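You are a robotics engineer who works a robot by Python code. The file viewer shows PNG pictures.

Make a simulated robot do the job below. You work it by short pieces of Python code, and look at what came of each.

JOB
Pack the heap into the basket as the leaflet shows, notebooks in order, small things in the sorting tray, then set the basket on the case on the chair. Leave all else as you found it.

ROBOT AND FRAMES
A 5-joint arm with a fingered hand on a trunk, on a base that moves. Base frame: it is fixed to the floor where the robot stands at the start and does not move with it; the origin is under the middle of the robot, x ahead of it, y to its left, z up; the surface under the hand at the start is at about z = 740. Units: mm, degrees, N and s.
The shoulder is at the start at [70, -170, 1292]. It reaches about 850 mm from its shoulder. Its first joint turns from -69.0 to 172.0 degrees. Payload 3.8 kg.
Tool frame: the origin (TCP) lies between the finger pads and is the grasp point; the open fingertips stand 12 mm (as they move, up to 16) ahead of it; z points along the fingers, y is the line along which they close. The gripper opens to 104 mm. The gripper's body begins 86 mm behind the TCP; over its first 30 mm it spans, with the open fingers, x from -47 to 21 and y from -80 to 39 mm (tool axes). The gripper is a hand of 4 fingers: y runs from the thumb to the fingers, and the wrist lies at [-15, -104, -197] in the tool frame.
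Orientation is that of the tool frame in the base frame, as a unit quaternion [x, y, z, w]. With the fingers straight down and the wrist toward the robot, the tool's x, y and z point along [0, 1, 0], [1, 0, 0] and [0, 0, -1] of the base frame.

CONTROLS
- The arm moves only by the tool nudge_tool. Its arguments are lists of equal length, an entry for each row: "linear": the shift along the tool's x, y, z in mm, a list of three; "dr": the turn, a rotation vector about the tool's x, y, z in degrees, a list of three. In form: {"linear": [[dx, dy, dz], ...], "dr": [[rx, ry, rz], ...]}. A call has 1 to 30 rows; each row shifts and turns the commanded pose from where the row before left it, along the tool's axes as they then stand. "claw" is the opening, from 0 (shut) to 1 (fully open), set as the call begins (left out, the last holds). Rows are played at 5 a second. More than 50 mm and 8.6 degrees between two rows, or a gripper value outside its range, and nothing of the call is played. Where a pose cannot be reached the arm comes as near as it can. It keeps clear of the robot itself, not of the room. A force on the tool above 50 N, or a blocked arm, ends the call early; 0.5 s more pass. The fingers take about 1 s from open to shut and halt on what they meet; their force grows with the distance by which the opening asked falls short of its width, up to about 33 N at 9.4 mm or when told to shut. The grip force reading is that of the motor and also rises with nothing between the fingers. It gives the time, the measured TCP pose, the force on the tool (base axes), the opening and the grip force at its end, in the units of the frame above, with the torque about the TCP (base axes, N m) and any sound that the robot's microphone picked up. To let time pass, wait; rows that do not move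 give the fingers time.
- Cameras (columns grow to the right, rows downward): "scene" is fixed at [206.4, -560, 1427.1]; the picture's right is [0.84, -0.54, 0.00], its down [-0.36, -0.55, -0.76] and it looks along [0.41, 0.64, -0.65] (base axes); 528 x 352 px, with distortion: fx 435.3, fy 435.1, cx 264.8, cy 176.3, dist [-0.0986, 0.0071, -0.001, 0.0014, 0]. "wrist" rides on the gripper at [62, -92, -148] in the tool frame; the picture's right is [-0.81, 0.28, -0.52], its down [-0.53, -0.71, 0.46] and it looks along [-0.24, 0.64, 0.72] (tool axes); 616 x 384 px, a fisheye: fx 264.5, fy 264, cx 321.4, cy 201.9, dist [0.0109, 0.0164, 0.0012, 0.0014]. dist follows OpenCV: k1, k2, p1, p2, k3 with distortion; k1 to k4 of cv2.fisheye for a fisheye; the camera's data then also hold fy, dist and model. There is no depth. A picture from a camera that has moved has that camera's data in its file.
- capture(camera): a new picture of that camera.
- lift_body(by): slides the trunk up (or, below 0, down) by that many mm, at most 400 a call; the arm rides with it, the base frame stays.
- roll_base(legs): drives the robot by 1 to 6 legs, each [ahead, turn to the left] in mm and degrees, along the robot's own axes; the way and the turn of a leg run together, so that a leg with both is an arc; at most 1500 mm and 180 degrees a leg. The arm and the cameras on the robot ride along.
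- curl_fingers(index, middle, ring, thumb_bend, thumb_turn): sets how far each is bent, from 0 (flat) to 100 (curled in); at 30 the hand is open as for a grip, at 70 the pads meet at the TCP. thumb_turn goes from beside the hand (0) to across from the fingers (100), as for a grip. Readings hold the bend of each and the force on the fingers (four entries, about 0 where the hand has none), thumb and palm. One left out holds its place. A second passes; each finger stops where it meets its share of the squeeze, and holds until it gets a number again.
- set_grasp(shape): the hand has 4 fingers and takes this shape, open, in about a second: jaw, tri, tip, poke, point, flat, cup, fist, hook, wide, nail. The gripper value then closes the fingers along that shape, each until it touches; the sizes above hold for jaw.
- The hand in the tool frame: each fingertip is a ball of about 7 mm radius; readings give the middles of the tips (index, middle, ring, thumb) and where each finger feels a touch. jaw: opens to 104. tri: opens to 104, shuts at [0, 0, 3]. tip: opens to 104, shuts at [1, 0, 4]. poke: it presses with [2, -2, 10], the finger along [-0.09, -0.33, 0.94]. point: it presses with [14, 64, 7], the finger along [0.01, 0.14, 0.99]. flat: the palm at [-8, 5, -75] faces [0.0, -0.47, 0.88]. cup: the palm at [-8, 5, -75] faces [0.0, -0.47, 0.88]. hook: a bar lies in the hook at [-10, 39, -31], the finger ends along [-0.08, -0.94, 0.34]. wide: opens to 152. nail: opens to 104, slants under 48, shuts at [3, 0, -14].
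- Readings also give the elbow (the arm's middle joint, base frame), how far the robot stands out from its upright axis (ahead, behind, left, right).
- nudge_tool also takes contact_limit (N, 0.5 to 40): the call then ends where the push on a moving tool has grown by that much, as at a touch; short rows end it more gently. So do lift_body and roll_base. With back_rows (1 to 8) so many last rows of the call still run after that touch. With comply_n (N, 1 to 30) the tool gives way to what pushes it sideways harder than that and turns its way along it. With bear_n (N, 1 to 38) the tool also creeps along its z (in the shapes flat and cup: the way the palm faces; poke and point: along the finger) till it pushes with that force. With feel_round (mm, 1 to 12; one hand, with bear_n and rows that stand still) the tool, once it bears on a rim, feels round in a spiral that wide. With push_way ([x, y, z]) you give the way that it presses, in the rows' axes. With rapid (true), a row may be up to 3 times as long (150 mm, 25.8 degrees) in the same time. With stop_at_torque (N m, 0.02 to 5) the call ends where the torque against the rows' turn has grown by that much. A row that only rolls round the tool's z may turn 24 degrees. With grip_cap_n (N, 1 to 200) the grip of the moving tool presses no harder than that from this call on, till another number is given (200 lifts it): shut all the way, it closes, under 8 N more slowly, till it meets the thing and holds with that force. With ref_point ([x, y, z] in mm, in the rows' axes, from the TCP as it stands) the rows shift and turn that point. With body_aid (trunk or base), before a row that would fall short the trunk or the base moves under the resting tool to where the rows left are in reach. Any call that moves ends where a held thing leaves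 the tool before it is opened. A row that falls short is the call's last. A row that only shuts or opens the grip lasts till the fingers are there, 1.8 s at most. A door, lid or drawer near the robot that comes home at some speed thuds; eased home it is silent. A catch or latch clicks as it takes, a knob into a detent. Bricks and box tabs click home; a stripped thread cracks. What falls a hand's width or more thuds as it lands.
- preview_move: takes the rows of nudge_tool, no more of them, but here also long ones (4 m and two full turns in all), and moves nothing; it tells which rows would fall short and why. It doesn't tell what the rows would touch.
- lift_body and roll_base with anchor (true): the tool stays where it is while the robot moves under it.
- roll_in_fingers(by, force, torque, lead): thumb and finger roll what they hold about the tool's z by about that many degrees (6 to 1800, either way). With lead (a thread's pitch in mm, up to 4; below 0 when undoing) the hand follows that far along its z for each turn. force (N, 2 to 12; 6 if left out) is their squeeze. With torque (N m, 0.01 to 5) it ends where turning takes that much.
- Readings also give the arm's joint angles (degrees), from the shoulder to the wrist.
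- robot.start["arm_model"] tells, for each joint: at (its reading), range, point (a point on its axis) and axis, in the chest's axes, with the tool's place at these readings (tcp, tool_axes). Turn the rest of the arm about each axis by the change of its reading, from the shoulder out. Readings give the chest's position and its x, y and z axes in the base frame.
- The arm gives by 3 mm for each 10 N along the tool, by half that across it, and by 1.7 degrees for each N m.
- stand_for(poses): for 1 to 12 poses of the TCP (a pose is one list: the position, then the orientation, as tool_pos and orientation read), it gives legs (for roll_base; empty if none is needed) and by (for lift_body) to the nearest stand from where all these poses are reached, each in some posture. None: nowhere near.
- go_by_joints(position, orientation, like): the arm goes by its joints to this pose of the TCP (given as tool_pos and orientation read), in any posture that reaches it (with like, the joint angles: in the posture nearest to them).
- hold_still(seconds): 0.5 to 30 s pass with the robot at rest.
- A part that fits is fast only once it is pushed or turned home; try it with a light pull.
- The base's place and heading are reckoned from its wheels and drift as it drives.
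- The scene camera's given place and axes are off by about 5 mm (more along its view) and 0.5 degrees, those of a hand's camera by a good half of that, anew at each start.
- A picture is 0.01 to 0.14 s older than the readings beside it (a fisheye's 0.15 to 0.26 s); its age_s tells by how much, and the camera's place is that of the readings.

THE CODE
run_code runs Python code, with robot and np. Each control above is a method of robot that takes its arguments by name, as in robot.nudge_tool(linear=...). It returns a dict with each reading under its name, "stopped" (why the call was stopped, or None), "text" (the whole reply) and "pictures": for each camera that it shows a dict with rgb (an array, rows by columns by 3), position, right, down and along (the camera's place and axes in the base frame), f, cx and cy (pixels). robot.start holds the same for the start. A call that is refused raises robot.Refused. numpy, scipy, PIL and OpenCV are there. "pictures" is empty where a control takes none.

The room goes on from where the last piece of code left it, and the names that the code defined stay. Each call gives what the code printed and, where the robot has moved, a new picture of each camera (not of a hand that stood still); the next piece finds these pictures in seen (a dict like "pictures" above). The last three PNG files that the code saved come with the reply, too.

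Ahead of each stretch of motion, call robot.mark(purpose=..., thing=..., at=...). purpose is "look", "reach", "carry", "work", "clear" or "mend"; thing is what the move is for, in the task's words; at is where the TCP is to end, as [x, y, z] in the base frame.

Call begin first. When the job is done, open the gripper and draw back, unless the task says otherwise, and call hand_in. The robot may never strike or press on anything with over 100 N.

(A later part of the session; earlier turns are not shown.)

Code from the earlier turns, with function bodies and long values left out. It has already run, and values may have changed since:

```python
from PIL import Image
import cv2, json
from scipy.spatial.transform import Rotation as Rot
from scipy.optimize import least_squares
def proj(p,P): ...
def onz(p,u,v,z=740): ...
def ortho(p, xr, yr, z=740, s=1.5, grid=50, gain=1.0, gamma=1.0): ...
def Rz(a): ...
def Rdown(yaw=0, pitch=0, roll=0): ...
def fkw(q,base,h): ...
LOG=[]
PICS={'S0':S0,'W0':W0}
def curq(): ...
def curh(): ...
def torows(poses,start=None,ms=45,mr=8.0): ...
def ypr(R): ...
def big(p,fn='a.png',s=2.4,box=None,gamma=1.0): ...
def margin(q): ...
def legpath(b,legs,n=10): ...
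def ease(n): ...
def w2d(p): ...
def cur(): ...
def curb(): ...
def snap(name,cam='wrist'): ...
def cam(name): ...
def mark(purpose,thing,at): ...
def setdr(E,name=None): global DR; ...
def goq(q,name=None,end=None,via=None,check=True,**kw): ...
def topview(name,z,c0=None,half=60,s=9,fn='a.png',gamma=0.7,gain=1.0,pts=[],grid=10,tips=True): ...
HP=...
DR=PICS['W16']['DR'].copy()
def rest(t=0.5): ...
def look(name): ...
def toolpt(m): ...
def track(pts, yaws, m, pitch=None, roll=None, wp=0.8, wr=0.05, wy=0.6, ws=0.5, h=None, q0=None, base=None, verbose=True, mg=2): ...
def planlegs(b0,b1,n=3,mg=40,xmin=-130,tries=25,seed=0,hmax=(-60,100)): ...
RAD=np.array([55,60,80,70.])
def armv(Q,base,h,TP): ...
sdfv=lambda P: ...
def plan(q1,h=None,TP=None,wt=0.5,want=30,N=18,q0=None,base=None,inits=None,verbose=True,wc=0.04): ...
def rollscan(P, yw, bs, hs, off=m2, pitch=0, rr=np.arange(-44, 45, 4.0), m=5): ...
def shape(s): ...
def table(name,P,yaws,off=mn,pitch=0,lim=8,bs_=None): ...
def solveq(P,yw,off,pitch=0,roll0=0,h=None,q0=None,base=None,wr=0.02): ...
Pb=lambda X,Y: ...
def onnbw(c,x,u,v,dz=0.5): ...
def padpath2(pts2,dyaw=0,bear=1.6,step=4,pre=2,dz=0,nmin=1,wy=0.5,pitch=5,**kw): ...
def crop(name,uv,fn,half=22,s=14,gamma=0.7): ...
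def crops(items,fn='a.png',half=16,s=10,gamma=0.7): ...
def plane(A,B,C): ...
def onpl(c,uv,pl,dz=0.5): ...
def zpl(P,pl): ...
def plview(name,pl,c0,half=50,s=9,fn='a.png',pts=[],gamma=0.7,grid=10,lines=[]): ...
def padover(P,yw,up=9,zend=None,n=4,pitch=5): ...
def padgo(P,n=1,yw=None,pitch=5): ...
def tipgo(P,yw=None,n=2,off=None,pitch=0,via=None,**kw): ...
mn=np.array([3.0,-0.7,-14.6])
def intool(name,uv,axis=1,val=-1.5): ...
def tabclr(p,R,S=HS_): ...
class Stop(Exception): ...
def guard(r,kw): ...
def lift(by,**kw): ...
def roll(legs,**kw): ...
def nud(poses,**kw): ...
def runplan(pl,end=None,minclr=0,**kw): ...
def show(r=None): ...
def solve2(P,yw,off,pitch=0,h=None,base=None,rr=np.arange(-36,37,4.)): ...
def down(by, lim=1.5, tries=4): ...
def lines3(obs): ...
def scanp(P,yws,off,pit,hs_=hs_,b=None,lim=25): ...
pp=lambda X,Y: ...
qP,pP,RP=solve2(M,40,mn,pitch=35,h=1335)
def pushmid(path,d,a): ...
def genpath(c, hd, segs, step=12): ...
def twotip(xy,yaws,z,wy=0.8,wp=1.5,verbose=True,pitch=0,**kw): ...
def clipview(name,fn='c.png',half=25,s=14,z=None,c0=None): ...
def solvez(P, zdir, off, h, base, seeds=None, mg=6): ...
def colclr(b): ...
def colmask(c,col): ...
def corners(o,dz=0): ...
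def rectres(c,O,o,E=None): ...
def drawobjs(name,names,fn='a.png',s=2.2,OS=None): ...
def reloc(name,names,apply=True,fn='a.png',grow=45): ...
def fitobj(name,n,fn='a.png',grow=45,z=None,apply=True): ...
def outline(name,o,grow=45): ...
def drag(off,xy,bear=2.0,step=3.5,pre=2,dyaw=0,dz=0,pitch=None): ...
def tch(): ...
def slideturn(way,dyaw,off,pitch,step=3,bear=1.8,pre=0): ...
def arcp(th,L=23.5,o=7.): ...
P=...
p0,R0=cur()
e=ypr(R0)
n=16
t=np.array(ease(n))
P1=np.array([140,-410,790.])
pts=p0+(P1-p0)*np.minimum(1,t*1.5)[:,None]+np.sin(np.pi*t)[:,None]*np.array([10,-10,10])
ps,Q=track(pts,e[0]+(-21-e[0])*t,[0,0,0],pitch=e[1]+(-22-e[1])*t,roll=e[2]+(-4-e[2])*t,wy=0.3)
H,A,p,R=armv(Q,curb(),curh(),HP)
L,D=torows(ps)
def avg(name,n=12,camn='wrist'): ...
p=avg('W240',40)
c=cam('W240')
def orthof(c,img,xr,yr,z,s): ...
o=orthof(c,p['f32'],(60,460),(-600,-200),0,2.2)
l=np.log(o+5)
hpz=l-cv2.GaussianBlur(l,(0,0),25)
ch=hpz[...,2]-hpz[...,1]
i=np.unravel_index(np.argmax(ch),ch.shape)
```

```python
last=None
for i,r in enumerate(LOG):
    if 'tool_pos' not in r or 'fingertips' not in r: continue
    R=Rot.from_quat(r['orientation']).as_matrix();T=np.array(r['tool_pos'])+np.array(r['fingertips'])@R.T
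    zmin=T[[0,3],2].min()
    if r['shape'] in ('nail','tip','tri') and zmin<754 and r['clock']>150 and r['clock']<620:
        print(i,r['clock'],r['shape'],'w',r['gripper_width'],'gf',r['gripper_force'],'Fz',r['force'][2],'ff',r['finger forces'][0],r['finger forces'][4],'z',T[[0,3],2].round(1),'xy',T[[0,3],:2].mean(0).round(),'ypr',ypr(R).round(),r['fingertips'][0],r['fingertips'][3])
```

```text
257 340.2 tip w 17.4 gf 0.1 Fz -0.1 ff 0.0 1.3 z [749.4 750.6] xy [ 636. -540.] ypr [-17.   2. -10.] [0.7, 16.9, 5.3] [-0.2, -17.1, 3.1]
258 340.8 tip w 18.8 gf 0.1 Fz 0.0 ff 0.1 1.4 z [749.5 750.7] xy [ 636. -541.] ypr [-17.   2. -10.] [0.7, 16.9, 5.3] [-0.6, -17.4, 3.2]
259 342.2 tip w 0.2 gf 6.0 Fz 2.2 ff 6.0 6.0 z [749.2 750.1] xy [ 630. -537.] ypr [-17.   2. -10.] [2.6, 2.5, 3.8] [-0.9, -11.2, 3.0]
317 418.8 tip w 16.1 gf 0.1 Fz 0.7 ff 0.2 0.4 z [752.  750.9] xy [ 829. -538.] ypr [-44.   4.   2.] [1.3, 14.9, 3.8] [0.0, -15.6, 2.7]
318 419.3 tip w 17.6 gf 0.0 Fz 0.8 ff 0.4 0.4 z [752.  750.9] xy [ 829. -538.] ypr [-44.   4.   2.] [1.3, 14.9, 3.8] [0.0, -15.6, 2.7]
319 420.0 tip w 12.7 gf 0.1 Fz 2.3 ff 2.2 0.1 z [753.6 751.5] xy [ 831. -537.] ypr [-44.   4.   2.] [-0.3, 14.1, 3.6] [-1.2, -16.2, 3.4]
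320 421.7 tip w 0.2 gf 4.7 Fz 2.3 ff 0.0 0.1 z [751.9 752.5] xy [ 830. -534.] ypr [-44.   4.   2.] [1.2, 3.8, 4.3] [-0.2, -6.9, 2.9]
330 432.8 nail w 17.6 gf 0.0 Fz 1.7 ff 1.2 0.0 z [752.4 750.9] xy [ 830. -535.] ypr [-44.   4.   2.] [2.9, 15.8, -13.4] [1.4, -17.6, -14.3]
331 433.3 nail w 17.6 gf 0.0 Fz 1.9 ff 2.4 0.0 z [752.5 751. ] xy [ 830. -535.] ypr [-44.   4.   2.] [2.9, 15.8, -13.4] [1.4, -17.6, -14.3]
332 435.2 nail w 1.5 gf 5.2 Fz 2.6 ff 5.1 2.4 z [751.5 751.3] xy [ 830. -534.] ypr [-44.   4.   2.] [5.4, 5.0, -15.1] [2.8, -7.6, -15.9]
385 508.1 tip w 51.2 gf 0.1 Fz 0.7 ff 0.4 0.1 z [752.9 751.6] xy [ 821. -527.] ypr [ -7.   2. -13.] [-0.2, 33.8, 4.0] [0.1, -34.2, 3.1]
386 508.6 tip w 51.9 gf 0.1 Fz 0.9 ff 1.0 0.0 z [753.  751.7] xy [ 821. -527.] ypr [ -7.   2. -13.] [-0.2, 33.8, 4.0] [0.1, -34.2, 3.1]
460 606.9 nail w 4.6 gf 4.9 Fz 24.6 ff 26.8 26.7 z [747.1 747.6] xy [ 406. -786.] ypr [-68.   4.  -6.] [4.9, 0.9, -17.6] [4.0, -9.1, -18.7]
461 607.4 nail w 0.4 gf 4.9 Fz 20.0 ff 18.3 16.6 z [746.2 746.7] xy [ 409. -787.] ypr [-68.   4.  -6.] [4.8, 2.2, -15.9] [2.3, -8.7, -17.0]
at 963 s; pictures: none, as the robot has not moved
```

```python
for i,r in enumerate(LOG):
    if 'tool_pos' not in r or 'fingertips' not in r: continue
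    R=Rot.from_quat(r['orientation']).as_matrix();T=np.array(r['tool_pos'])+np.array(r['fingertips'])@R.T
    zmin=T[[0,3],2].min()
    if r['shape'] in ('nail','tip','tri','jaw') and zmin<775 and r['gripper_force']>2 and (i==0 or LOG[i-1].get('gripper_force',0)<2):
        r0=LOG[i-1];r2=LOG[min(i+1,len(LOG)-1)]
        print(i,r['clock'],r['shape'],'w0',r0['gripper_width'],'w',r['gripper_width'],'w+',r2['gripper_width'],'gf',r['gripper_force'],'Fz',r['force'][2],'ff',r['finger forces'][0],r['finger forces'][4],'z',T[[0,3],2].round(1),'xy',T[[0,3],:2].mean(0).round(),'ypr',ypr(R).round(),r['fingertips'][0],r['fingertips'][3],r.get('touch'))
```

```text
11 24.2 jaw w0 25.0 w 11.9 w+ 12.4 gf 9.9 Fz 0.1 ff 1.2 2.1 z [750.  750.9] xy [729. -40.] ypr [53. -0. -0.] [6.8, 12.6, 3.8] [0.4, -17.5, 2.9] [[7.1, 7.2, 4.5], [-10.3, 4.5, 3.7], None, [-0.8, -12.0, 2.8]]
25 48.3 nail w0 22.1 w 6.7 w+ 5.9 gf 8.0 Fz 3.0 ff 8.9 5.6 z [749.1 748.6] xy [ 345. -153.] ypr [-2.  0. -3.] [3.4, 9.3, -15.5] [3.5, -11.3, -15.1] [[3.7, 6.6, -9.5], None, None, [2.4, -6.1, -13.3]]
37 71.8 nail w0 29.3 w 14.1 w+ 11.7 gf 6.0 Fz 4.3 ff 7.4 6.6 z [747.8 748.2] xy [251.  99.] ypr [150.   0.  -6.] [3.0, 14.2, -14.4] [2.7, -15.6, -14.9] [[3.0, 9.2, -11.1], None, None, [2.9, -10.2, -13.5]]
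79 128.6 nail w0 4.4 w 0.0 w+ 0.0 gf 2.4 Fz 2.8 ff 0.0 0.1 z [754.9 755.7] xy [ 585. -647.] ypr [-20.   0.   6.] [4.4, 4.0, -13.8] [2.4, -7.9, -14.9] None
89 141.6 nail w0 30.7 w 0.0 w+ 0.0 gf 6.0 Fz 0.1 ff 0.1 0.0 z [764.  765.3] xy [ 583. -663.] ypr [-66.   0.  -1.] [5.2, 3.9, -13.6] [2.8, -6.9, -14.9] None
99 156.6 nail w0 30.6 w 15.3 w+ 15.2 gf 5.6 Fz 2.6 ff 9.1 8.1 z [756. 758.] xy [ 562. -669.] ypr [-44.   0.  -8.] [2.6, 15.0, -13.2] [2.7, -16.1, -15.3] [[2.8, 10.4, -10.7], None, None, [2.8, -11.1, -15.4]]
116 174.7 nail w0 44.8 w 32.2 w+ 31.2 gf 9.9 Fz 3.8 ff 10.0 9.7 z [756.9 757.5] xy [ 295. -827.] ypr [-101.    0.   15.] [1.9, 21.2, -14.1] [1.6, -24.0, -15.0] [[-0.4, 18.3, -9.8], None, None, [-0.3, -19.6, -9.7]]
144 205.6 nail w0 29.6 w 14.4 w+ 14.1 gf 5.2 Fz 2.7 ff 7.1 8.9 z [766.6 765.8] xy [ 648. -404.] ypr [-10.   4. -12.] [2.8, 14.3, -13.8] [2.3, -16.4, -15.3] [[1.9, 9.0, -12.2], None, None, [2.0, -11.4, -11.2]]
164 232.2 nail w0 25.5 w 10.8 w+ 10.3 gf 6.5 Fz 2.8 ff 6.9 6.9 z [764.4 766.1] xy [ 655. -386.] ypr [-169.   -2.    3.] [2.8, 12.1, -13.9] [3.2, -13.7, -14.8] [[2.2, 7.0, -9.3], None, None, [2.7, -9.1, -8.4]]
187 260.5 nail w0 21.6 w 5.6 w+ 0.0 gf 4.7 Fz 4.7 ff 4.2 4.2 z [755.  756.1] xy [ 599. -613.] ypr [16.  2. -3.] [4.4, 8.3, -13.7] [1.7, -12.4, -15.2] [[5.3, 3.2, -8.7], None, None, [0.2, -9.1, -8.4]]
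194 266.9 nail w0 21.3 w 5.5 w+ 0.0 gf 7.5 Fz 4.6 ff 8.1 7.2 z [754.1 755.2] xy [ 603. -611.] ypr [ 18.   1. -13.] [4.5, 8.0, -14.2] [2.0, -12.4, -15.0] [[4.3, 3.8, -8.3], None, None, [4.1, -7.2, -7.9]]
208 286.7 tip w0 89.5 w 27.2 w+ 21.0 gf 2.9 Fz 0.0 ff 0.0 0.1 z [765.2 767.4] xy [ 586. -626.] ypr [29. -2. -7.] [0.9, 16.6, 3.6] [0.6, -22.4, 2.7] None
233 313.3 tip w0 39.6 w 0.0 w+ 0.0 gf 4.8 Fz 5.0 ff 0.0 6.5 z [754.3 754.6] xy [ 601. -612.] ypr [-58.  -0.   1.] [2.8, 4.0, 4.4] [-0.9, -7.4, 4.1] [None, None, None, [1.5, -9.0, 11.1]]
259 342.2 tip w0 18.8 w 0.2 w+ 0.2 gf 6.0 Fz 2.2 ff 6.0 6.0 z [749.2 750.1] xy [ 630. -537.] ypr [-17.   2. -10.] [2.6, 2.5, 3.8] [-0.9, -11.2, 3.0] [[-1.0, -0.1, 7.9], None, None, [0.4, -4.8, 5.2]]
320 421.7 tip w0 12.7 w 0.2 w+ 0.2 gf 4.7 Fz 2.3 ff 0.0 0.1 z [751.9 752.5] xy [ 830. -534.] ypr [-44.   4.   2.] [1.2, 3.8, 4.3] [-0.2, -6.9, 2.9] None
332 435.2 nail w0 17.6 w 1.5 w+ 0.0 gf 5.2 Fz 2.6 ff 5.1 2.4 z [751.5 751.3] xy [ 830. -534.] ypr [-44.   4.   2.] [5.4, 5.0, -15.1] [2.8, -7.6, -15.9] [[4.7, 2.6, -11.0], None, None, [3.8, -3.2, -14.4]]
387 510.1 tip w0 51.9 w 34.3 w+ 53.9 gf 22.0 Fz -0.6 ff 28.5 0.0 z [757.1 759.9] xy [ 824. -516.] ypr [-10.   4.  -8.] [0.0, 21.5, 3.1] [-2.3, -7.2, -1.4] [[2.8, 25.4, 8.3], None, None, None]
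447 593.9 nail w0 22.5 w 0.0 w+ 0.0 gf 5.3 Fz 0.4 ff 0.1 0.1 z [760.6 763.2] xy [ 476. -623.] ypr [-40.  -0.  -3.] [4.5, 5.0, -12.4] [2.4, -7.3, -14.8] None
455 601.2 nail w0 18.8 w 4.0 w+ 3.2 gf 5.2 Fz 0.0 ff 3.7 3.8 z [765.3 767.8] xy [ 478. -611.] ypr [-43.  -1.  -4.] [4.4, 8.0, -13.0] [2.5, -12.8, -15.1] [[5.1, 2.5, -6.9], None, None, [4.9, -8.5, -7.6]]
479 630.2 nail w0 21.6 w 0.0 w+ 0.0 gf 3.1 Fz 0.3 ff 3.3 2.7 z [764.5 769.8] xy [ 501. -636.] ypr [-12. -13. -15.] [5.1, 3.3, -14.3] [2.9, -8.6, -16.4] [[4.9, -1.0, -15.2], None, None, [3.4, -3.1, -15.2]]
511 678.6 nail w0 18.3 w 4.6 w+ 4.6 gf 4.6 Fz -0.1 ff 3.8 3.8 z [749.2 754.5] xy [ 395. -527.] ypr [-86. -14.  -1.] [5.0, 7.6, -14.0] [3.0, -12.9, -14.3] [[4.5, 1.3, -11.9], None, None, [3.0, -8.0, -7.6]]
549 732.3 nail w0 17.1 w 0.0 w+ 0.0 gf 4.9 Fz 0.3 ff 0.0 0.1 z [765.4 764.3] xy [ 691. -466.] ypr [23. 15. -3.] [5.3, 3.1, -14.0] [3.5, -7.4, -15.5] None
568 754.4 nail w0 16.7 w 0.0 w+ 0.0 gf 5.0 Fz 0.3 ff 4.0 4.1 z [767.6 763.8] xy [ 696. -466.] ypr [37. 35. -3.] [4.2, 2.2, -13.6] [3.4, -8.3, -16.3] [[3.9, -1.2, -15.2], None, None, [3.0, -1.8, -14.6]]
at 963 s; pictures: none, as the robot has not moved
```

```python
c=cam('W240')
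for z in (100,150,200,250):
    print(z,[np.round(Rz(-curb()[2])@(onz(c,u,v,z)-np.r_[curb()[:2],0]))[:2].tolist() for u,v in [(121,203),(189,226),(223,299),(207,364),(57,233),(40,303)]])
CL=np.array([208.6,-377,0.])
hs=np.arange(560,900,20.)
for b in [(-119,-163,-7),(-170,-160,-7),(-170,-160,10),(-170,-160,30),(-170,-60,-20),(-170,-60,10),(-170,-60,30),(-170,-300,30),(-170,-450,31),(-170,-550,31),(-170,-650,31),(-170,-650,50)]:
    print(b,'local',np.round(Rz(-b[2])@(CL-[b[0],b[1],0])))
    scanp(CL+[0,0,7],[31,-149],mn,0,hs_=hs,b=b,lim=20)
```

```text
100 [[248.0, 141.0], [263.0, -94.0], [74.0, -270.0], [-170.0, -278.0], [76.0, 322.0], [-166.0, 322.0]]
150 [[250.0, 125.0], [263.0, -96.0], [86.0, -262.0], [-144.0, -269.0], [88.0, 296.0], [-140.0, 296.0]]
200 [[251.0, 109.0], [264.0, -98.0], [98.0, -254.0], [-118.0, -261.0], [99.0, 269.0], [-115.0, 270.0]]
250 [[253.0, 94.0], [265.0, -101.0], [109.0, -246.0], [-93.0, -253.0], [111.0, 243.0], [-89.0, 243.0]]
(-119, -163, -7) local [ 351. -172.    0.]
(-170, -160, -7) local [ 402. -169.    0.]
(-170, -160, 10) local [ 335. -279.    0.]
  pit 0 yaw -149 [(640, -9), (680, -11)]
(-170, -160, 30) local [ 219. -377.    0.]
  pit 0 yaw 31 [(560, -4), (600, -9), (640, -11), (680, -12), (720, -13), (760, -14)]
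(-170, -60, -20) local [ 464. -168.    0.]
(-170, -60, 10) local [ 318. -378.    0.]
  pit 0 yaw -149 [(600, 1), (640, 0)]
(-170, -60, 30) local [ 169. -464.    0.]
  pit 0 yaw 31 [(560, 6), (600, -5), (640, -11), (680, -14), (720, -17)]
(-170, -300, 30) local [ 289. -256.    0.]
  pit 0 yaw 31 [(560, -8), (600, -8), (640, -7), (680, -7), (720, -7), (760, -7)]
(-170, -450, 31) local [ 362. -132.    0.]
  pit 0 yaw 31 [(560, 1), (600, 1), (640, 1), (680, 1), (720, 1), (760, 1)]
(-170, -550, 31) local [414. -47.   0.]
  pit 0 yaw 31 [(560, 10), (600, 9), (640, 9), (680, 8), (720, 8)]
(-170, -650, 31) local [465.  39.   0.]
  pit 0 yaw 31 [(620, 17), (660, 16), (700, 15)]
(-170, -650, 50) local [ 452. -115.    0.]
  pit 0 yaw 31 [(560, 17), (600, 17), (640, 17), (680, 17), (720, 17)]
at 963 s; pictures: none, as the robot has not moved
```

```python
def octclr(PL):
    x,y,z=PL[...,0],np.abs(PL[...,1]),PL[...,2]
    d=np.maximum(np.maximum(np.abs(x)-272,y-272),(np.abs(x)+y-385)/np.sqrt(2))
    dz=z-240;return np.where((d>0)&(dz>0),np.hypot(d,dz),np.maximum(d,dz))
def selfclr(q,h):
    H,A,p,R=armv(np.atleast_2d(q),np.zeros(3),h,HP);return min(octclr(H).min(),(octclr(A)-RAD).min())
print(HP.round().tolist(),RAD)
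b0=curb();res=[]
hs=np.arange(560,800,20.)
L1=[(d,a) for d in range(-120,61,20) for a in range(-50,71,10)]
bs=np.array([legpath(b0,[l])[-1] for l in L1]);ok=bs[:,0]>=-172;bs=bs[ok];L1=np.array(L1)[ok]
for yw in (31,-149,-59):
    ro,q=rollscan(CL+[0,0,7],yw,bs,hs,off=mn,pitch=0)
    out=[]
    for i in range(len(bs)):
        for j in range(len(hs)):
            if np.isfinite(ro[i,j]) and abs(ro[i,j])<12:
                c_=selfclr(q[i,j],hs[j])
                if c_>35: out.append((round(abs(ro[i,j])+max(0,70-c_)*0.3,1),L1[i].tolist(),bs[i].round().tolist(),hs[j],round(ro[i,j]),round(c_),q[i,j].round().tolist()))
    print(yw,len(out));[print('  ',o) for o in sorted(out)[:8]]
```

```text
[[10, -45, -7], [-8, -45, -7], [10, 45, -7], [-8, 45, -7], [-40, 45, -30], [20, 60, -50], [-47, 60, -60], [-40, -65, -70], [20, -65, -70], [-40, -80, -110], [92, -92, -148], [62, -122, -148], [62, -92, -123], [82, -72, -133]] [55. 60. 80. 70.]
31 9
   (np.float64(12.9), [-60, 60], [-172.0, -186.0, 53.0], np.float64(740.0), 3, 37, [-29.0, 24.0, 38.0, 25.0, 41.0])
   (np.float64(13.6), [-60, 60], [-172.0, -186.0, 53.0], np.float64(720.0), 5, 42, [-35.0, 26.0, 48.0, 21.0, 45.0])
   (np.float64(14.4), [-60, 60], [-172.0, -186.0, 53.0], np.float64(700.0), 8, 47, [-39.0, 28.0, 55.0, 20.0, 49.0])
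   (np.float64(15.2), [-60, 60], [-172.0, -186.0, 53.0], np.float64(680.0), 10, 54, [-43.0, 31.0, 60.0, 20.0, 54.0])
   (np.float64(16.9), [-40, 60], [-154.0, -178.0, 53.0], np.float64(720.0), 7, 35, [-36.0, 25.0, 46.0, 24.0, 45.0])
   (np.float64(17.7), [-40, 60], [-154.0, -178.0, 53.0], np.float64(700.0), 9, 41, [-40.0, 27.0, 53.0, 23.0, 49.0])
   (np.float64(18.0), [-40, 50], [-156.0, -175.0, 43.0], np.float64(620.0), 8, 38, [-51.0, 39.0, 84.0, 5.0, 53.0])
   (np.float64(18.5), [-40, 60], [-154.0, -178.0, 53.0], np.float64(680.0), 12, 48, [-44.0, 30.0, 59.0, 23.0, 54.0])
-149 5
   (np.float64(7.0), [-40, 30], [-158.0, -169.0, 23.0], np.float64(720.0), 3, 58, [14.0, 12.0, 31.0, -81.0, 167.0])
   (np.float64(12.8), [-20, 20], [-139.0, -164.0, 13.0], np.float64(700.0), -7, 51, [15.0, 9.0, 38.0, -89.0, 154.0])
   (np.float64(13.8), [-40, 20], [-159.0, -165.0, 13.0], np.float64(680.0), -7, 47, [16.0, 9.0, 42.0, -94.0, 154.0])
   (np.float64(13.8), [0, 20], [-119.0, -163.0, 13.0], np.float64(720.0), -8, 49, [15.0, 8.0, 31.0, -84.0, 154.0])
   (np.float64(16.4), [-20, 20], [-139.0, -164.0, 13.0], np.float64(680.0), -6, 36, [11.0, 9.0, 49.0, -97.0, 155.0])
-59 0
at 963 s; pictures: none, as the robot has not moved
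```

```python
bs=np.array([(x,y,a) for x in (-170,-130) for y in range(-760,41,40) for a in range(-30,91,10)],float)
hs=np.arange(560,800,20.)
for yw in (31,):
    ro,q=rollscan(CL+[0,0,7],yw,bs,hs,off=mn,pitch=0)
    out=[]
    for i in range(len(bs)):
        best_=None
        for j in range(len(hs)):
            if np.isfinite(ro[i,j]) and abs(ro[i,j])<8:
                c_=selfclr(q[i,j],hs[j])
                if c_>35:
                    o=(float(round(abs(ro[i,j])+max(0,90-c_)*0.2,1)),bs[i].round().tolist(),int(hs[j]),round(ro[i,j]),round(c_),q[i,j].round().tolist())
                    if best_ is None or o<best_: best_=o
        if best_: out.append(best_)
    print(yw,len(out));[print('  ',o) for o in sorted(out)[:30]]
def sf(poses):
    r=robot.stand_for(poses=[list(map(float,np.r_[w2d(p),Rot.from_matrix(Rz(-DR[2])@R).as_quat()])) for p,R in poses]);print(r['text'] if isinstance(r,dict) and 'text' in r else r)
R=Rdown(31,0,0);sf([(CL+[0,0,7]-R@mn,R)])
```

```text
31 33
   (0.0, [-170.0, -40.0, 40.0], 640, 0, 127, [-47.0, 41.0, 60.0, 22.0, 48.0])
   (0.0, [-130.0, 0.0, 30.0], 600, 0, 136, [-53.0, 49.0, 71.0, 19.0, 48.0])
   (0.1, [-170.0, -40.0, 30.0], 580, 0, 122, [-53.0, 54.0, 81.0, 9.0, 53.0])
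   (0.2, [-170.0, 0.0, 30.0], 580, 0, 156, [-53.0, 55.0, 73.0, 17.0, 54.0])
   (0.3, [-130.0, -40.0, 40.0], 660, 0, 102, [-46.0, 36.0, 56.0, 25.0, 43.0])
   (0.4, [-130.0, -40.0, 30.0], 600, 0, 103, [-54.0, 48.0, 79.0, 12.0, 47.0])
   (0.6, [-170.0, 0.0, 50.0], 660, -1, 117, [-37.0, 34.0, 22.0, 47.0, 47.0])
   (0.7, [-170.0, -40.0, 50.0], 680, 1, 106, [-37.0, 33.0, 30.0, 40.0, 47.0])
   (0.8, [-170.0, -80.0, 50.0], 700, 1, 93, [-36.0, 30.0, 35.0, 34.0, 44.0])
   (0.9, [-170.0, -80.0, 40.0], 640, 1, 99, [-48.0, 40.0, 68.0, 15.0, 48.0])
   (1.6, [-130.0, 0.0, 40.0], 640, 2, 132, [-48.0, 39.0, 51.0, 33.0, 47.0])
   (1.8, [-170.0, 0.0, 40.0], 620, 2, 154, [-49.0, 44.0, 54.0, 30.0, 52.0])
   (1.8, [-170.0, 40.0, 40.0], 620, -2, 151, [-46.0, 44.0, 44.0, 36.0, 49.0])
   (2.0, [-130.0, 40.0, 30.0], 600, -2, 166, [-52.0, 49.0, 63.0, 26.0, 47.0])
   (2.0, [-130.0, 40.0, 40.0], 620, 2, 147, [-49.0, 42.0, 43.0, 41.0, 50.0])
   (2.1, [-170.0, 40.0, 30.0], 580, -2, 181, [-52.0, 54.0, 65.0, 23.0, 52.0])
   (2.3, [-130.0, -40.0, 50.0], 700, 0, 80, [-32.0, 28.0, 18.0, 47.0, 41.0])
   (3.0, [-170.0, -80.0, 30.0], 580, -2, 83, [-52.0, 51.0, 89.0, 0.0, 50.0])
   (4.3, [-170.0, -120.0, 50.0], 720, 0, 70, [-33.0, 28.0, 38.0, 28.0, 41.0])
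   (4.6, [-130.0, -80.0, 40.0], 660, 2, 74, [-47.0, 35.0, 64.0, 18.0, 43.0])
   (4.7, [-130.0, 0.0, 20.0], 560, -5, 118, [-55.0, 58.0, 88.0, 6.0, 47.0])
   (4.7, [-130.0, 40.0, 20.0], 560, -5, 155, [-55.0, 60.0, 80.0, 13.0, 48.0])
   (5.2, [-170.0, -120.0, 40.0], 640, 1, 68, [-47.0, 39.0, 75.0, 7.0, 46.0])
   (5.4, [-130.0, -80.0, 30.0], 600, -1, 66, [-53.0, 46.0, 87.0, 3.0, 44.0])
   (7.0, [-130.0, 0.0, 50.0], 640, 7, 112, [-44.0, 34.0, 27.0, 52.0, 53.0])
   (7.4, [-130.0, -80.0, 50.0], 700, 4, 74, [-38.0, 28.0, 35.0, 38.0, 45.0])
   (7.8, [-170.0, -120.0, 30.0], 560, 1, 54, [-54.0, 53.0, 98.0, -6.0, 53.0])
   (9.4, [-170.0, -160.0, 50.0], 740, 0, 43, [-29.0, 25.0, 37.0, 24.0, 37.0])
   (9.7, [-130.0, -40.0, 20.0], 560, -7, 76, [-53.0, 55.0, 96.0, -4.0, 42.0])
   (10.8, [-130.0, -120.0, 40.0], 680, -1, 39, [-43.0, 31.0, 67.0, 12.0, 37.0])
legs: [[0.0, 45.0], [-212.1, 0.0], [0.0, 15.0]]
by: -700.0
at 963 s; pictures: scene, wrist
```

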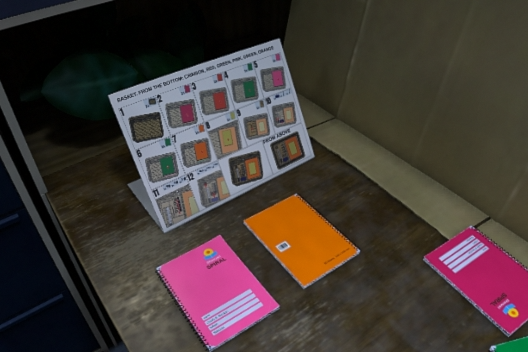

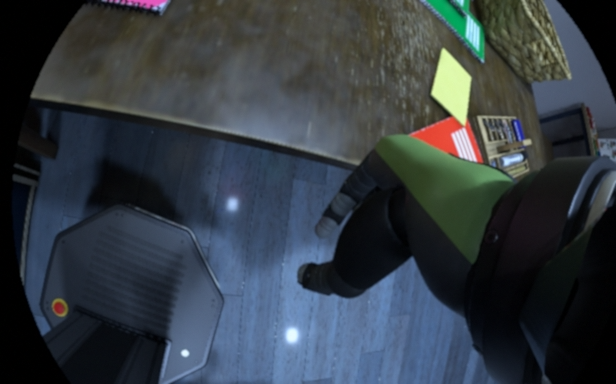

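```python
bF=np.array([-135,-70,40.])
L=planlegs(curb(),bF,n=2,mg=30,xmin=-172,hmax=(-60,100))
P=legpath(curb(),L,n=8)
for b in P[::2]:
    H,A,p,R=armv(curq()[None],b,curh(),HP);print(b.round(),p[0].round(),round(sdfv(H).min()),round((sdfv(A)-RAD).min()),round(np.hypot(*(b[:2]-CL[:2]))))
L3=planlegs(curb(),bF,n=3,mg=30,xmin=-172,hmax=(-60,100))
scanp(CL+[0,0,7],[21,31,41],mn,0,hs_=np.arange(560,760,10.),b=bF,lim=15)
for pit in (-15,15): scanp(CL+[0,0,7],[31],mn,pit,hs_=np.arange(560,760,10.),b=bF,lim=15)
```

```text
Traceback (most recent call last):
  File "code463", line 2, in <module>
    L=planlegs(curb(),bF,n=2,mg=30,xmin=-172,hmax=(-60,100))
  File "code248", line 15, in planlegs
    L=best_.x.reshape(n,2)*[100,10];P=legpath(b0,L,n=6);print('legs',np.round(L,1).tolist(),'cost',round(best_.fun,2),'via',np.round(P[6::6]).tolist(),'col',round(min(colclr(b) for b in P)));return L
      ^^^^^^^
AttributeError: 'NoneType' object has no attribute 'x'
at 963 s; pictures: none, as the robot has not moved
```

```python
for bF in ([-135,-70,40.],[-120,-70,40.],[-110,-60,40.]):
    bF=np.array(bF)
    for n in (2,3):
        try: L=planlegs(curb(),bF,n=n,mg=30,xmin=-175,hmax=(-60,100),tries=10)
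        except Exception as e: print(bF,n,'none')
    scanp(CL+[0,0,7],[21,31,41],mn,0,hs_=np.arange(560,760,10.),b=bF,lim=15)
    s=solve2(CL+[0,0,7],31,mn,0,h=650,base=bF);print(selfclr(s[0],650))
```

```text
[-135.  -70.   40.] 2 none
legs [[-69.5, 74.8], [175.0, 0.1], [-44.9, -27.8]] cost 2.68 via [[-175.0, -196.0, 68.0], [-109.0, -34.0, 68.0], [-135.0, -70.0, 40.0]] col 203
  pit 0 yaw 21 [(630, 14), (650, 10), (670, 6), (690, 3), (710, 1), (730, -1), (750, -4)]
  pit 0 yaw 31 [(600, 13), (620, 8), (640, 4), (660, 0), (680, -1), (700, -4), (720, -6), (740, -9)]
  pit 0 yaw 41 [(590, 8), (610, 3), (630, 0), (650, -4), (670, -7), (690, -9), (710, -11), (730, -14)]
solveq q [-49.  37.  64.  20.  46.] ypr [31.   0.   2.5] err 0.0 m 17
87.64865299746555
[-120.  -70.   40.] 2 none
legs [[-67.3, 70.1], [154.6, 2.4], [-20.5, -25.4]] cost 2.45 via [[-175.0, -193.0, 63.0], [-108.0, -54.0, 65.0], [-120.0, -70.0, 40.0]] col 208
  pit 0 yaw 21 [(640, 13), (660, 9), (680, 6), (700, 3), (720, 1), (740, -1)]
  pit 0 yaw 31 [(600, 14), (620, 9), (640, 5), (660, 2), (680, 0), (700, -3), (720, -5), (740, -7)]
  pit 0 yaw 41 [(590, 9), (610, 4), (630, 0), (650, -3), (670, -6), (690, -8), (710, -10), (730, -13)]
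solveq q [-50.  36.  64.  22.  46.] ypr [31.   0.   3.8] err 0.0 m 16
81.07343384203529
legs [[-88.5, 102.4], [176.7, -55.3]] cost 3.32 via [[-175.0, -217.0, 95.0], [-110.0, -60.0, 40.0]] col 242
legs [[-66.7, 68.7], [152.1, 3.8], [-5.0, -25.3]] cost 2.41 via [[-175.0, -192.0, 62.0], [-107.0, -56.0, 65.0], [-110.0, -60.0, 40.0]] col 208
  pit 0 yaw 21 [(640, 14), (660, 10), (680, 7), (700, 4), (720, 1), (740, -1)]
  pit 0 yaw 31 [(610, 12), (630, 8), (650, 4), (670, 1), (690, -1), (710, -4), (730, -6)]
  pit 0 yaw 41 [(600, 7), (620, 2), (640, 0), (660, -4), (680, -7), (700, -9), (720, -11), (740, -14)]
solveq q [-50.  36.  62.  24.  46.] ypr [31.   0.   4.3] err 0.0 m 16
83.62263346328302
at 963 s; pictures: none, as the robot has not moved
```

```python
bF=np.array([-120,-62,40.])
L=planlegs(curb(),bF,n=3,mg=30,xmin=-162,hmax=(-60,100),tries=12)
P=legpath(curb(),L,n=8)
for b in P[::2]:
    H,A,p,R=armv(curq()[None],b,curh(),HP);print(b.round(),p[0].round(),round(sdfv(H).min()),round((sdfv(A)-RAD).min()),round(np.hypot(*(b[:2]-CL[:2]))))
hF=670
s=solve2(CL+[0,0,7],31,mn,0,h=hF,base=bF);qF=s[0];print(selfclr(qF,hF),armv(qF[None],bF,hF,HP)[1].round())
s=solve2((110,-430,75),31,mn,0,h=hF,base=bF);qP=s[0];H,A,p,R=armv(qP[None],bF,hF,HP);print(selfclr(qP,hF),A.round(),H.max(1))
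pl=plan(qP,base=bF,q0=curq(),TP=HP)
```

```text
legs [[-53.3, 74.9], [171.1, -0.4], [-39.7, -27.4]] cost 2.64 via [[-162.0, -188.0, 68.0], [-97.0, -30.0, 67.0], [-120.0, -62.0, 40.0]] col 191
[-119. -163.   -7.] [ 139. -409.  791.] 46 214 391
[-132. -164.   12.] [ 191. -313.  791.] 38 224 402
[-145. -169.   30.] [ 210. -206.  791.] 38 221 410
[-155. -177.   49.] [193. -99. 791.] 39 197 415
[-162. -188.   68.] [142.  -3. 791.] 68 179 416
[-146. -149.   68.] [159.  36. 791.] 55 149 421
[-129. -109.   68.] [175.  75. 791.] 45 124 431
[-113.  -70.   67.] [192. 114. 791.] 40 106 445
[-97. -30.  67.] [209. 153. 791.] 38 90 462
[-101.  -39.   61.] [224. 107. 791.] 31 76 458
[-106.  -48.   54.] [234.  58. 791.] 19 72 456
[-113.  -55.   47.] [238.  10. 791.] 36 90 455
[-120.  -62.   40.] [236. -40. 791.] 34 122 455
solveq q [-46.  34.  58.  22.  41.] ypr [31.   0.   0.4] err 0.0 m 20
79.2185946824714 [[[ 130. -447.  190.]
  [  77. -427.  321.]
  [  25. -408.  452.]
  [  34. -277.  561.]]]
Traceback (most recent call last):
  File "code465", line 8, in <module>
    s=solve2((110,-430,75),31,mn,0,h=hF,base=bF);qP=s[0];H,A,p,R=armv(qP[None],bF,hF,HP);print(selfclr(qP,hF),A.round(),H.max(1))
  File "code341", line 4, in solve2
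    if np.isnan(ro[0,0]): raise Stop('no solution')
                          ^^^^^^^^^^^^^^^^^^^^^^^^^
Stop: no solution
at 963 s; pictures: none, as the robot has not moved
```

```python
def f(q):
    p,R=fkw(q,bF,hF);e=ypr(R);return np.r_[p[0]-115,(p[2]-90)*0.5,(q-qF)*0.5,(e[0]-31)*0.3,e[1]*0.3,e[2]*0.1,max(0,90-selfclr(q,hF)),max(0,8-margin(q))*3]
qP=least_squares(f,qF).x;p,R=fkw(qP,bF,hF);H,A,_,_=armv(qP[None],bF,hF,HP);print(qP,p,ypr(R),selfclr(qP,hF),A.round(),H.max(1))
pl=plan(qP,TP=HP)
for b in legpath(curb(),L,n=3):
    H,A,p,R=armv(qP[None],b,curh(),HP);print(b.round(),p[0].round(),round(sdfv(H).min()),round((sdfv(A)-RAD).min()),A[0,2].round())
```

```text
[-59.7  36.2  56.4  53.5  49.1] [ 116.5 -398.6   75.7] [35.6  7.4 18.6] 89.41528841128121 [[[  58. -535.  243.]
  [  30. -489.  375.]
  [   1. -443.  507.]
  [  22. -295.  588.]]] [[ 197.6 -365.5  232.1]]
plan h 1318 clear 26 (ends 46 284) arm 196 tilt 23.9 margin 6.3 cost [126, 126, 126] [(139, -409, 791, -20), (117, -473, 795, -36), (73, -506, 781, -44), (37, -527, 749, -46), (2, -542, 719, -40), (-38, -554, 699, -32), (-86, -562, 693, -23), (-142, -566, 701, -16), (-205, -566, 724, -11)]
[-119. -163.   -7.] [-205. -566.  724.] 284 439 [-316. -512. 1155.]
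[-137. -165.   18.] [ -45. -566.  724.] 109 257 [-168. -564. 1155.]
[-152. -174.   43.] [ 101. -499.  724.] -9 104 [ -12. -548. 1155.]
[-162. -188.   68.] [ 204. -376.  724.] -3 82 [ 123. -469. 1155.]
[-140. -136.   68.] [ 225. -324.  724.] -7 82 [ 144. -417. 1155.]
[-119.  -83.   68.] [ 247. -272.  724.] -7 90 [ 165. -365. 1155.]
[-97. -30.  67.] [ 268. -220.  724.] -18 96 [ 186. -313. 1155.]
[-103.  -42.   58.] [ 227. -288.  724.] -7 86 [ 132. -366. 1155.]
[-111.  -53.   49.] [ 176. -348.  724.] 5 82 [  70. -409. 1155.]
[-120.  -62.   40.] [ 117. -399.  724.] 39 99 [   1. -443. 1155.]
at 963 s; pictures: none, as the robot has not moved
```

```python
mark('mend','small purple paper clip',(209,-377,20))
roll(L)
look('W241');p=PICS['W241'];big(p,'a.png',2.0,gamma=0.7)
E=reloc('W241',['pink','orange'],apply=False,fn='b.png',grow=40);print(E)
```

```text
t 969.5 p [245.9 -49.6 791. ] ypr [ 23.9 -23.4  -5.7] q [-19.2   8.8 119.8 -88.6  15. ] h 1318.6 base [-111.4  -58.5   38. ] F [0.0, 0.3, 0.6] w 26.3 gf 0.0 ff [0.1, 0.1, 0.1, 0.1, 0.0, 0.1] 
reloc shift [-5.1 13.6  0.8] at [511.  -95.5] inliers {'pink': 54, 'orange': 87} 0.9
[-6.4  6.4  0.8]
at 970 s; pictures: scene, wrist, a.png, b.png
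```

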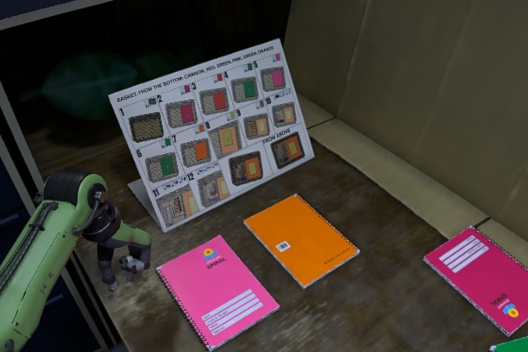

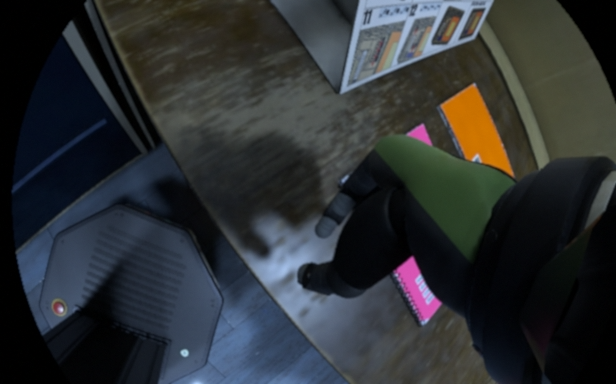

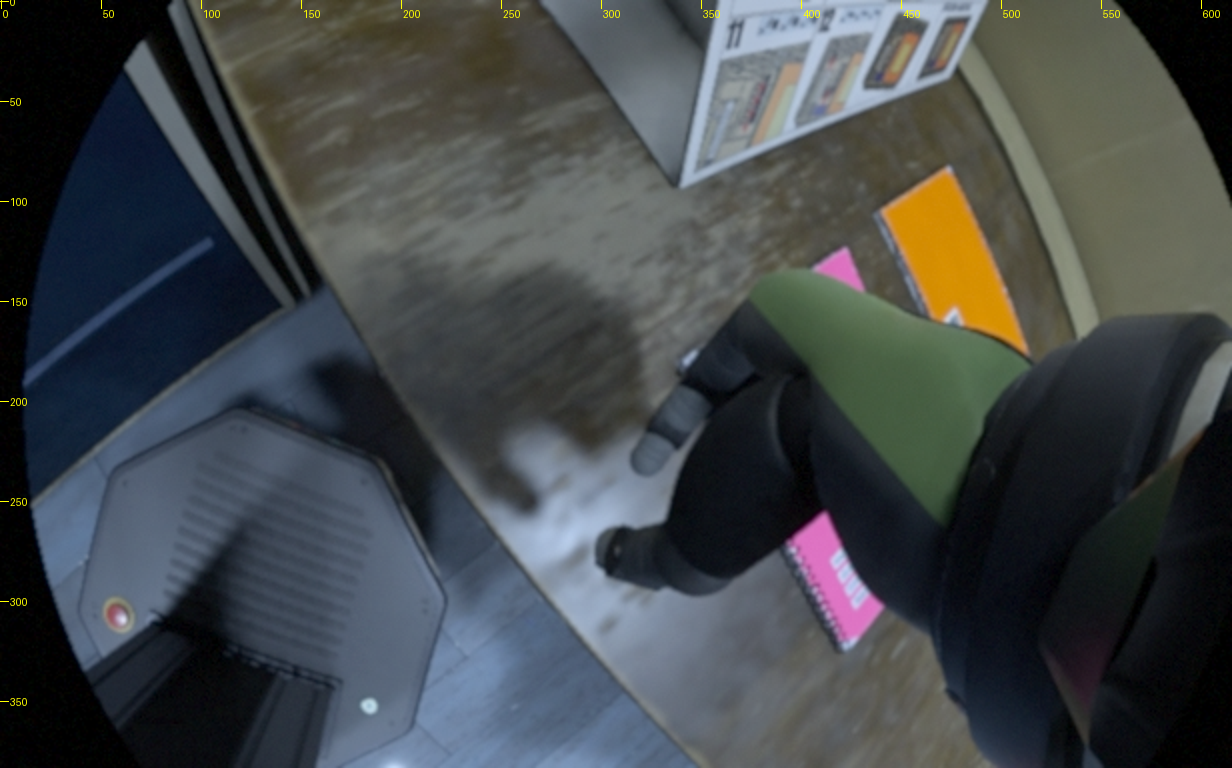

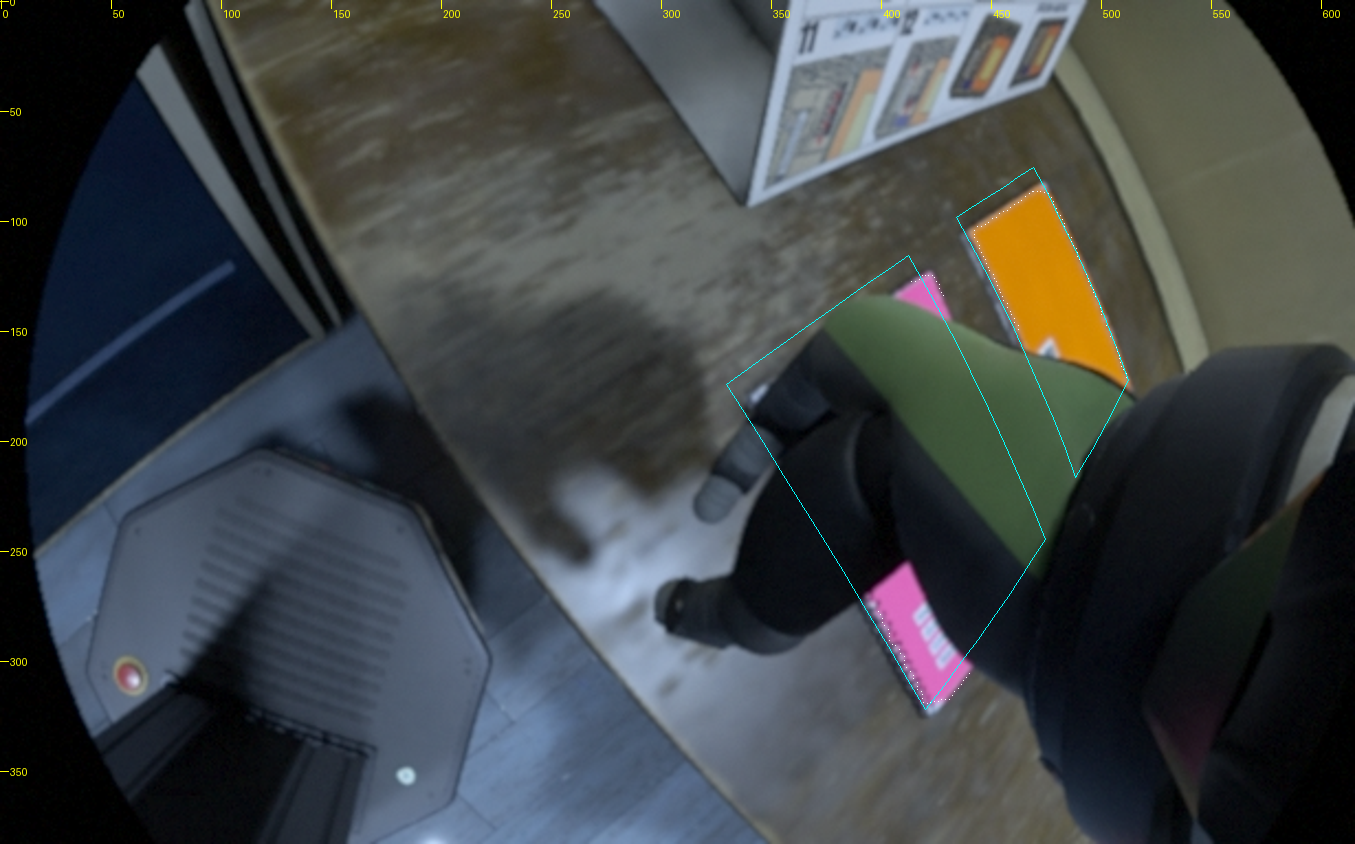

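```python
setdr(E,'W241');bF=curb();print(bF)
hF=660
s=solve2(CL+[0,0,7],31,mn,0,h=hF,base=bF);qF=s[0]
qP=least_squares(f,qF).x;p,R=fkw(qP,bF,hF);H,A,_,_=armv(qP[None],bF,hF,HP);print(qP,p,ypr(R),selfclr(qP,hF),A.round(),H.max(1))
pl=plan(qP,TP=HP,want=35)
```

```text
[-117.3  -54.2   38.9]
solveq q [-47.  36.  61.  22.  42.] ypr [31.   0.   0.8] err 0.0 m 19
[-60.   36.7  57.8  55.8  51.1] [ 116.8 -380.4   75.6] [34.3  9.4 21.9] 89.20076266512143 [[[  57. -527.  234.]
  [  28. -483.  366.]
  [  -1. -439.  498.]
  [  21. -290.  579.]]] [[ 197.7 -350.8  229.9]]
plan h 1318 clear 31 (ends 31 41) arm 96 tilt 24.0 margin 3.8 cost [338, 174, 174] [(239, -38, 791, 24), (270, -91, 797, 9), (266, -142, 792, 3), (257, -176, 789, 8), (249, -190, 787, 23), (240, -212, 779, 39), (229, -255, 769, 47), (186, -310, 760, 45), (117, -380, 734, 34)]
at 970 s; pictures: none, as the robot has not moved
```

```python
runplan(pl,minclr=15)
print(armv(curq()[None],curb(),curh(),HP)[0].max(1))
lift(-400);lift(-215)
shape('nail')
look('W242');p=PICS['W242'];big(p,'a.png',2.0,gamma=0.7)
topview('W242',0,c0=CL[:2],half=60,s=7,fn='b.png',tips=False)
```

```text
rows 21
t 974.7 p [ 116.4 -382.5  733.9] ypr [34.3  9.3 21.8] q [-60.1  36.7  57.7  56.   50.9] h 1319.2 base [-117.1  -55.    38.9] F [0.6, 0.1, -0.2] w 26.3 gf 0.0 ff [0.0, 0.0, 0.0, 0.0, 0.0, 0.0] 
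[[ 197.1 -352.5  889.6]]
t 979.5 p [ 116.6 -382.6  334.4] ypr [34.4  9.4 21.9] q [-60.1  36.8  57.7  56.   51. ] h 919.7 base [-117.1  -55.    38.9] F [0.1, -1.0, -0.1] w 26.3 gf 0.0 ff [0.0, 0.0, 0.1, 0.0, 0.1, 0.0] 
t 982.5 p [ 118.2 -381.6  118.7] ypr [34.3  9.3 21.8] q [-60.   36.6  57.6  55.9  50.9] h 703.1 base [-116.   -54.7   38.9] F [0.2, -0.5, -0.1] w 26.3 gf 0.1 ff [0.0, 0.0, 0.1, 0.1, 0.0, 0.0] 
t 983.4 p [ 118.3 -381.5  118.5] ypr [34.3  9.5 21.8] q [-60.   36.6  57.6  55.9  50.9] h 703.1 base [-115.9  -54.7   38.9] F [-0.1, -0.4, 0.9] w 92.7 gf 0.0 ff [0.0, 0.0, 0.1, 0.0, 0.1, 0.1]
at 984 s; pictures: scene, wrist, a.png, b.png
```

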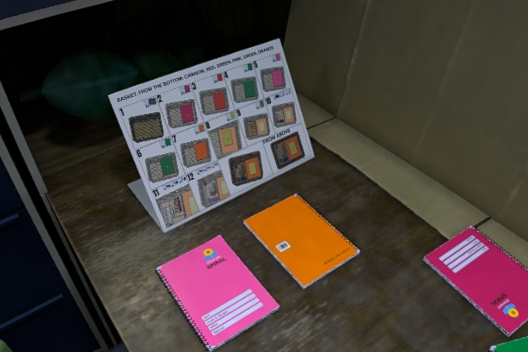

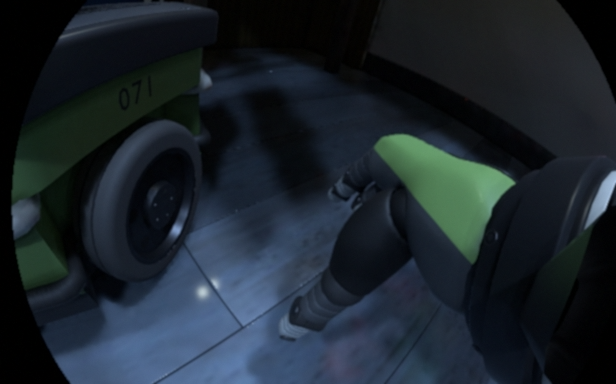

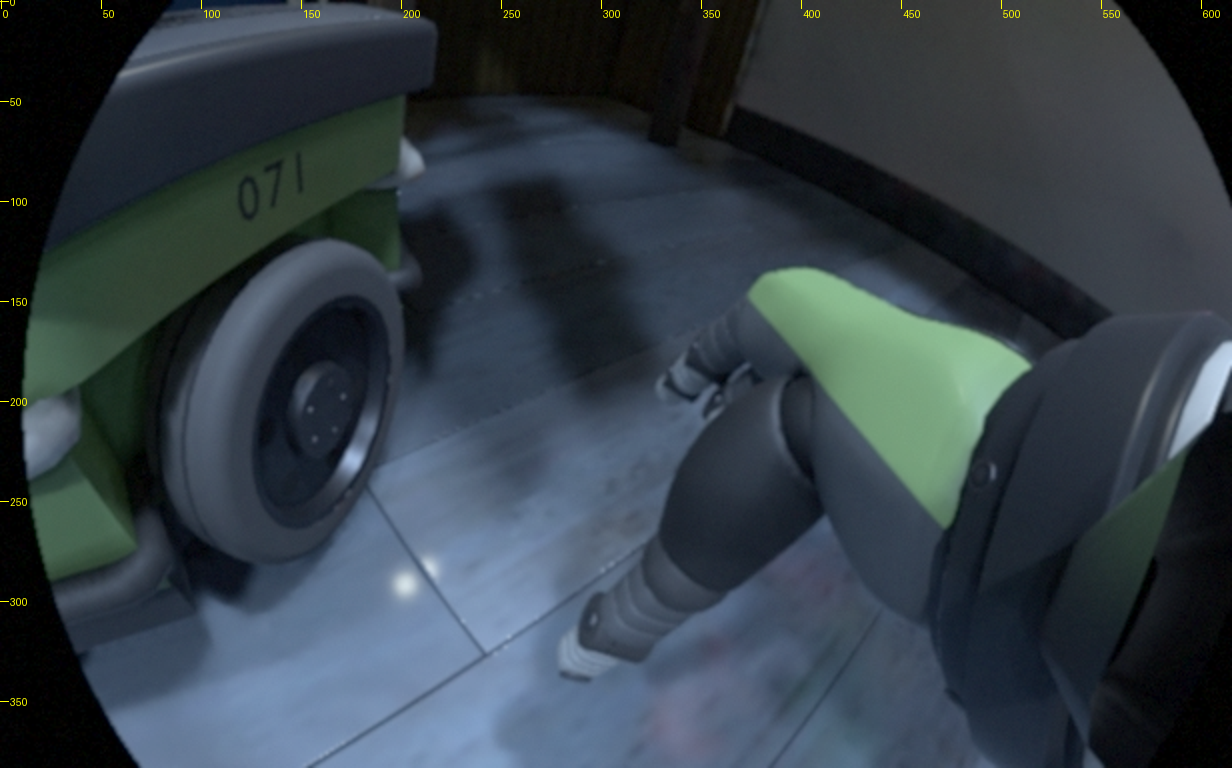

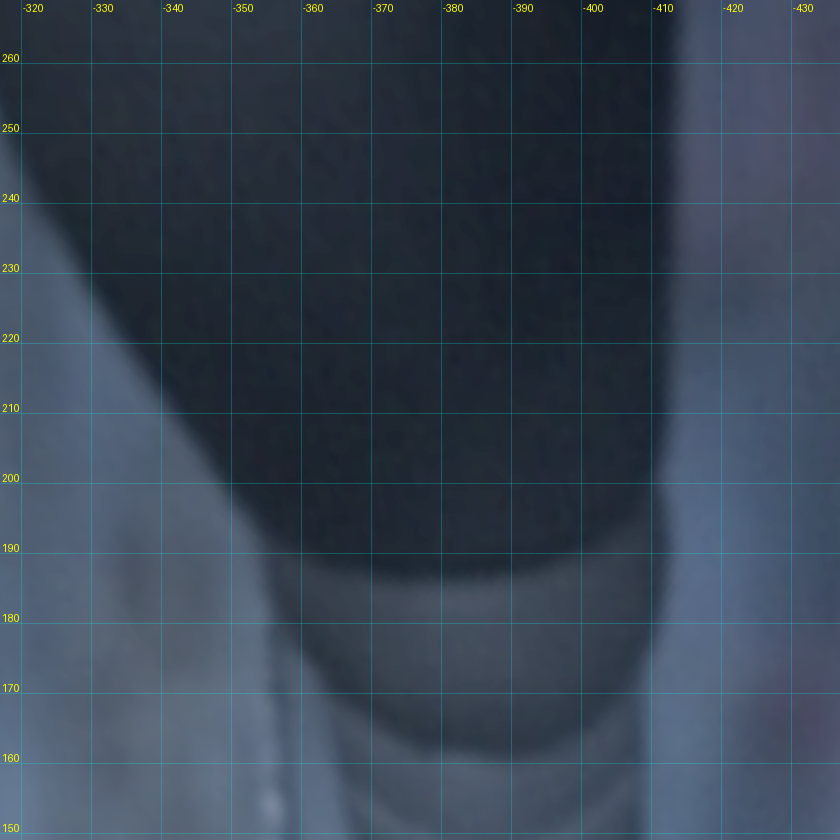

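```python
goq(qF,claw=0.2)
lift(-15)
p=avg('W243',8) if rest() else None
big(p,'a.png',2.0,gamma=0.7)
topview('W243',0,c0=CL[:2],half=45,s=9,fn='b.png',tips=True);print(toolpt(mn))
```

```text
t 987.5 p [ 211.  -379.8   37.3] ypr [31.2 -0.1  0.9] q [-47.8  35.6  61.   22.3  42.1] h 703.1 base [-116.   -54.7   38.9] F [-0.1, -0.1, 0.7] w 34.9 gf 0.1 ff [0.1, 0.1, 0.1, 0.0, 0.0, 0.0] 
t 988.5 p [ 211.  -379.7   22.4] ypr [31.2  0.   0.8] q [-47.7  35.7  60.9  22.4  42.2] h 688.6 base [-116.6  -54.8   38.9] F [0.5, 0.5, -0.1] w 22.1 gf 0.0 ff [0.0, 0.0, 0.1, 0.0, 0.0, 0.1] 
diff 1.998210340007215
tips [ 224.9 -367.8   37.7] [ 193.3 -386.6   37. ] mid [ 209.1 -377.2   37.3]
[ 208.9 -377.6   36.9]
at 989 s; pictures: scene, wrist, a.png, b.png
```

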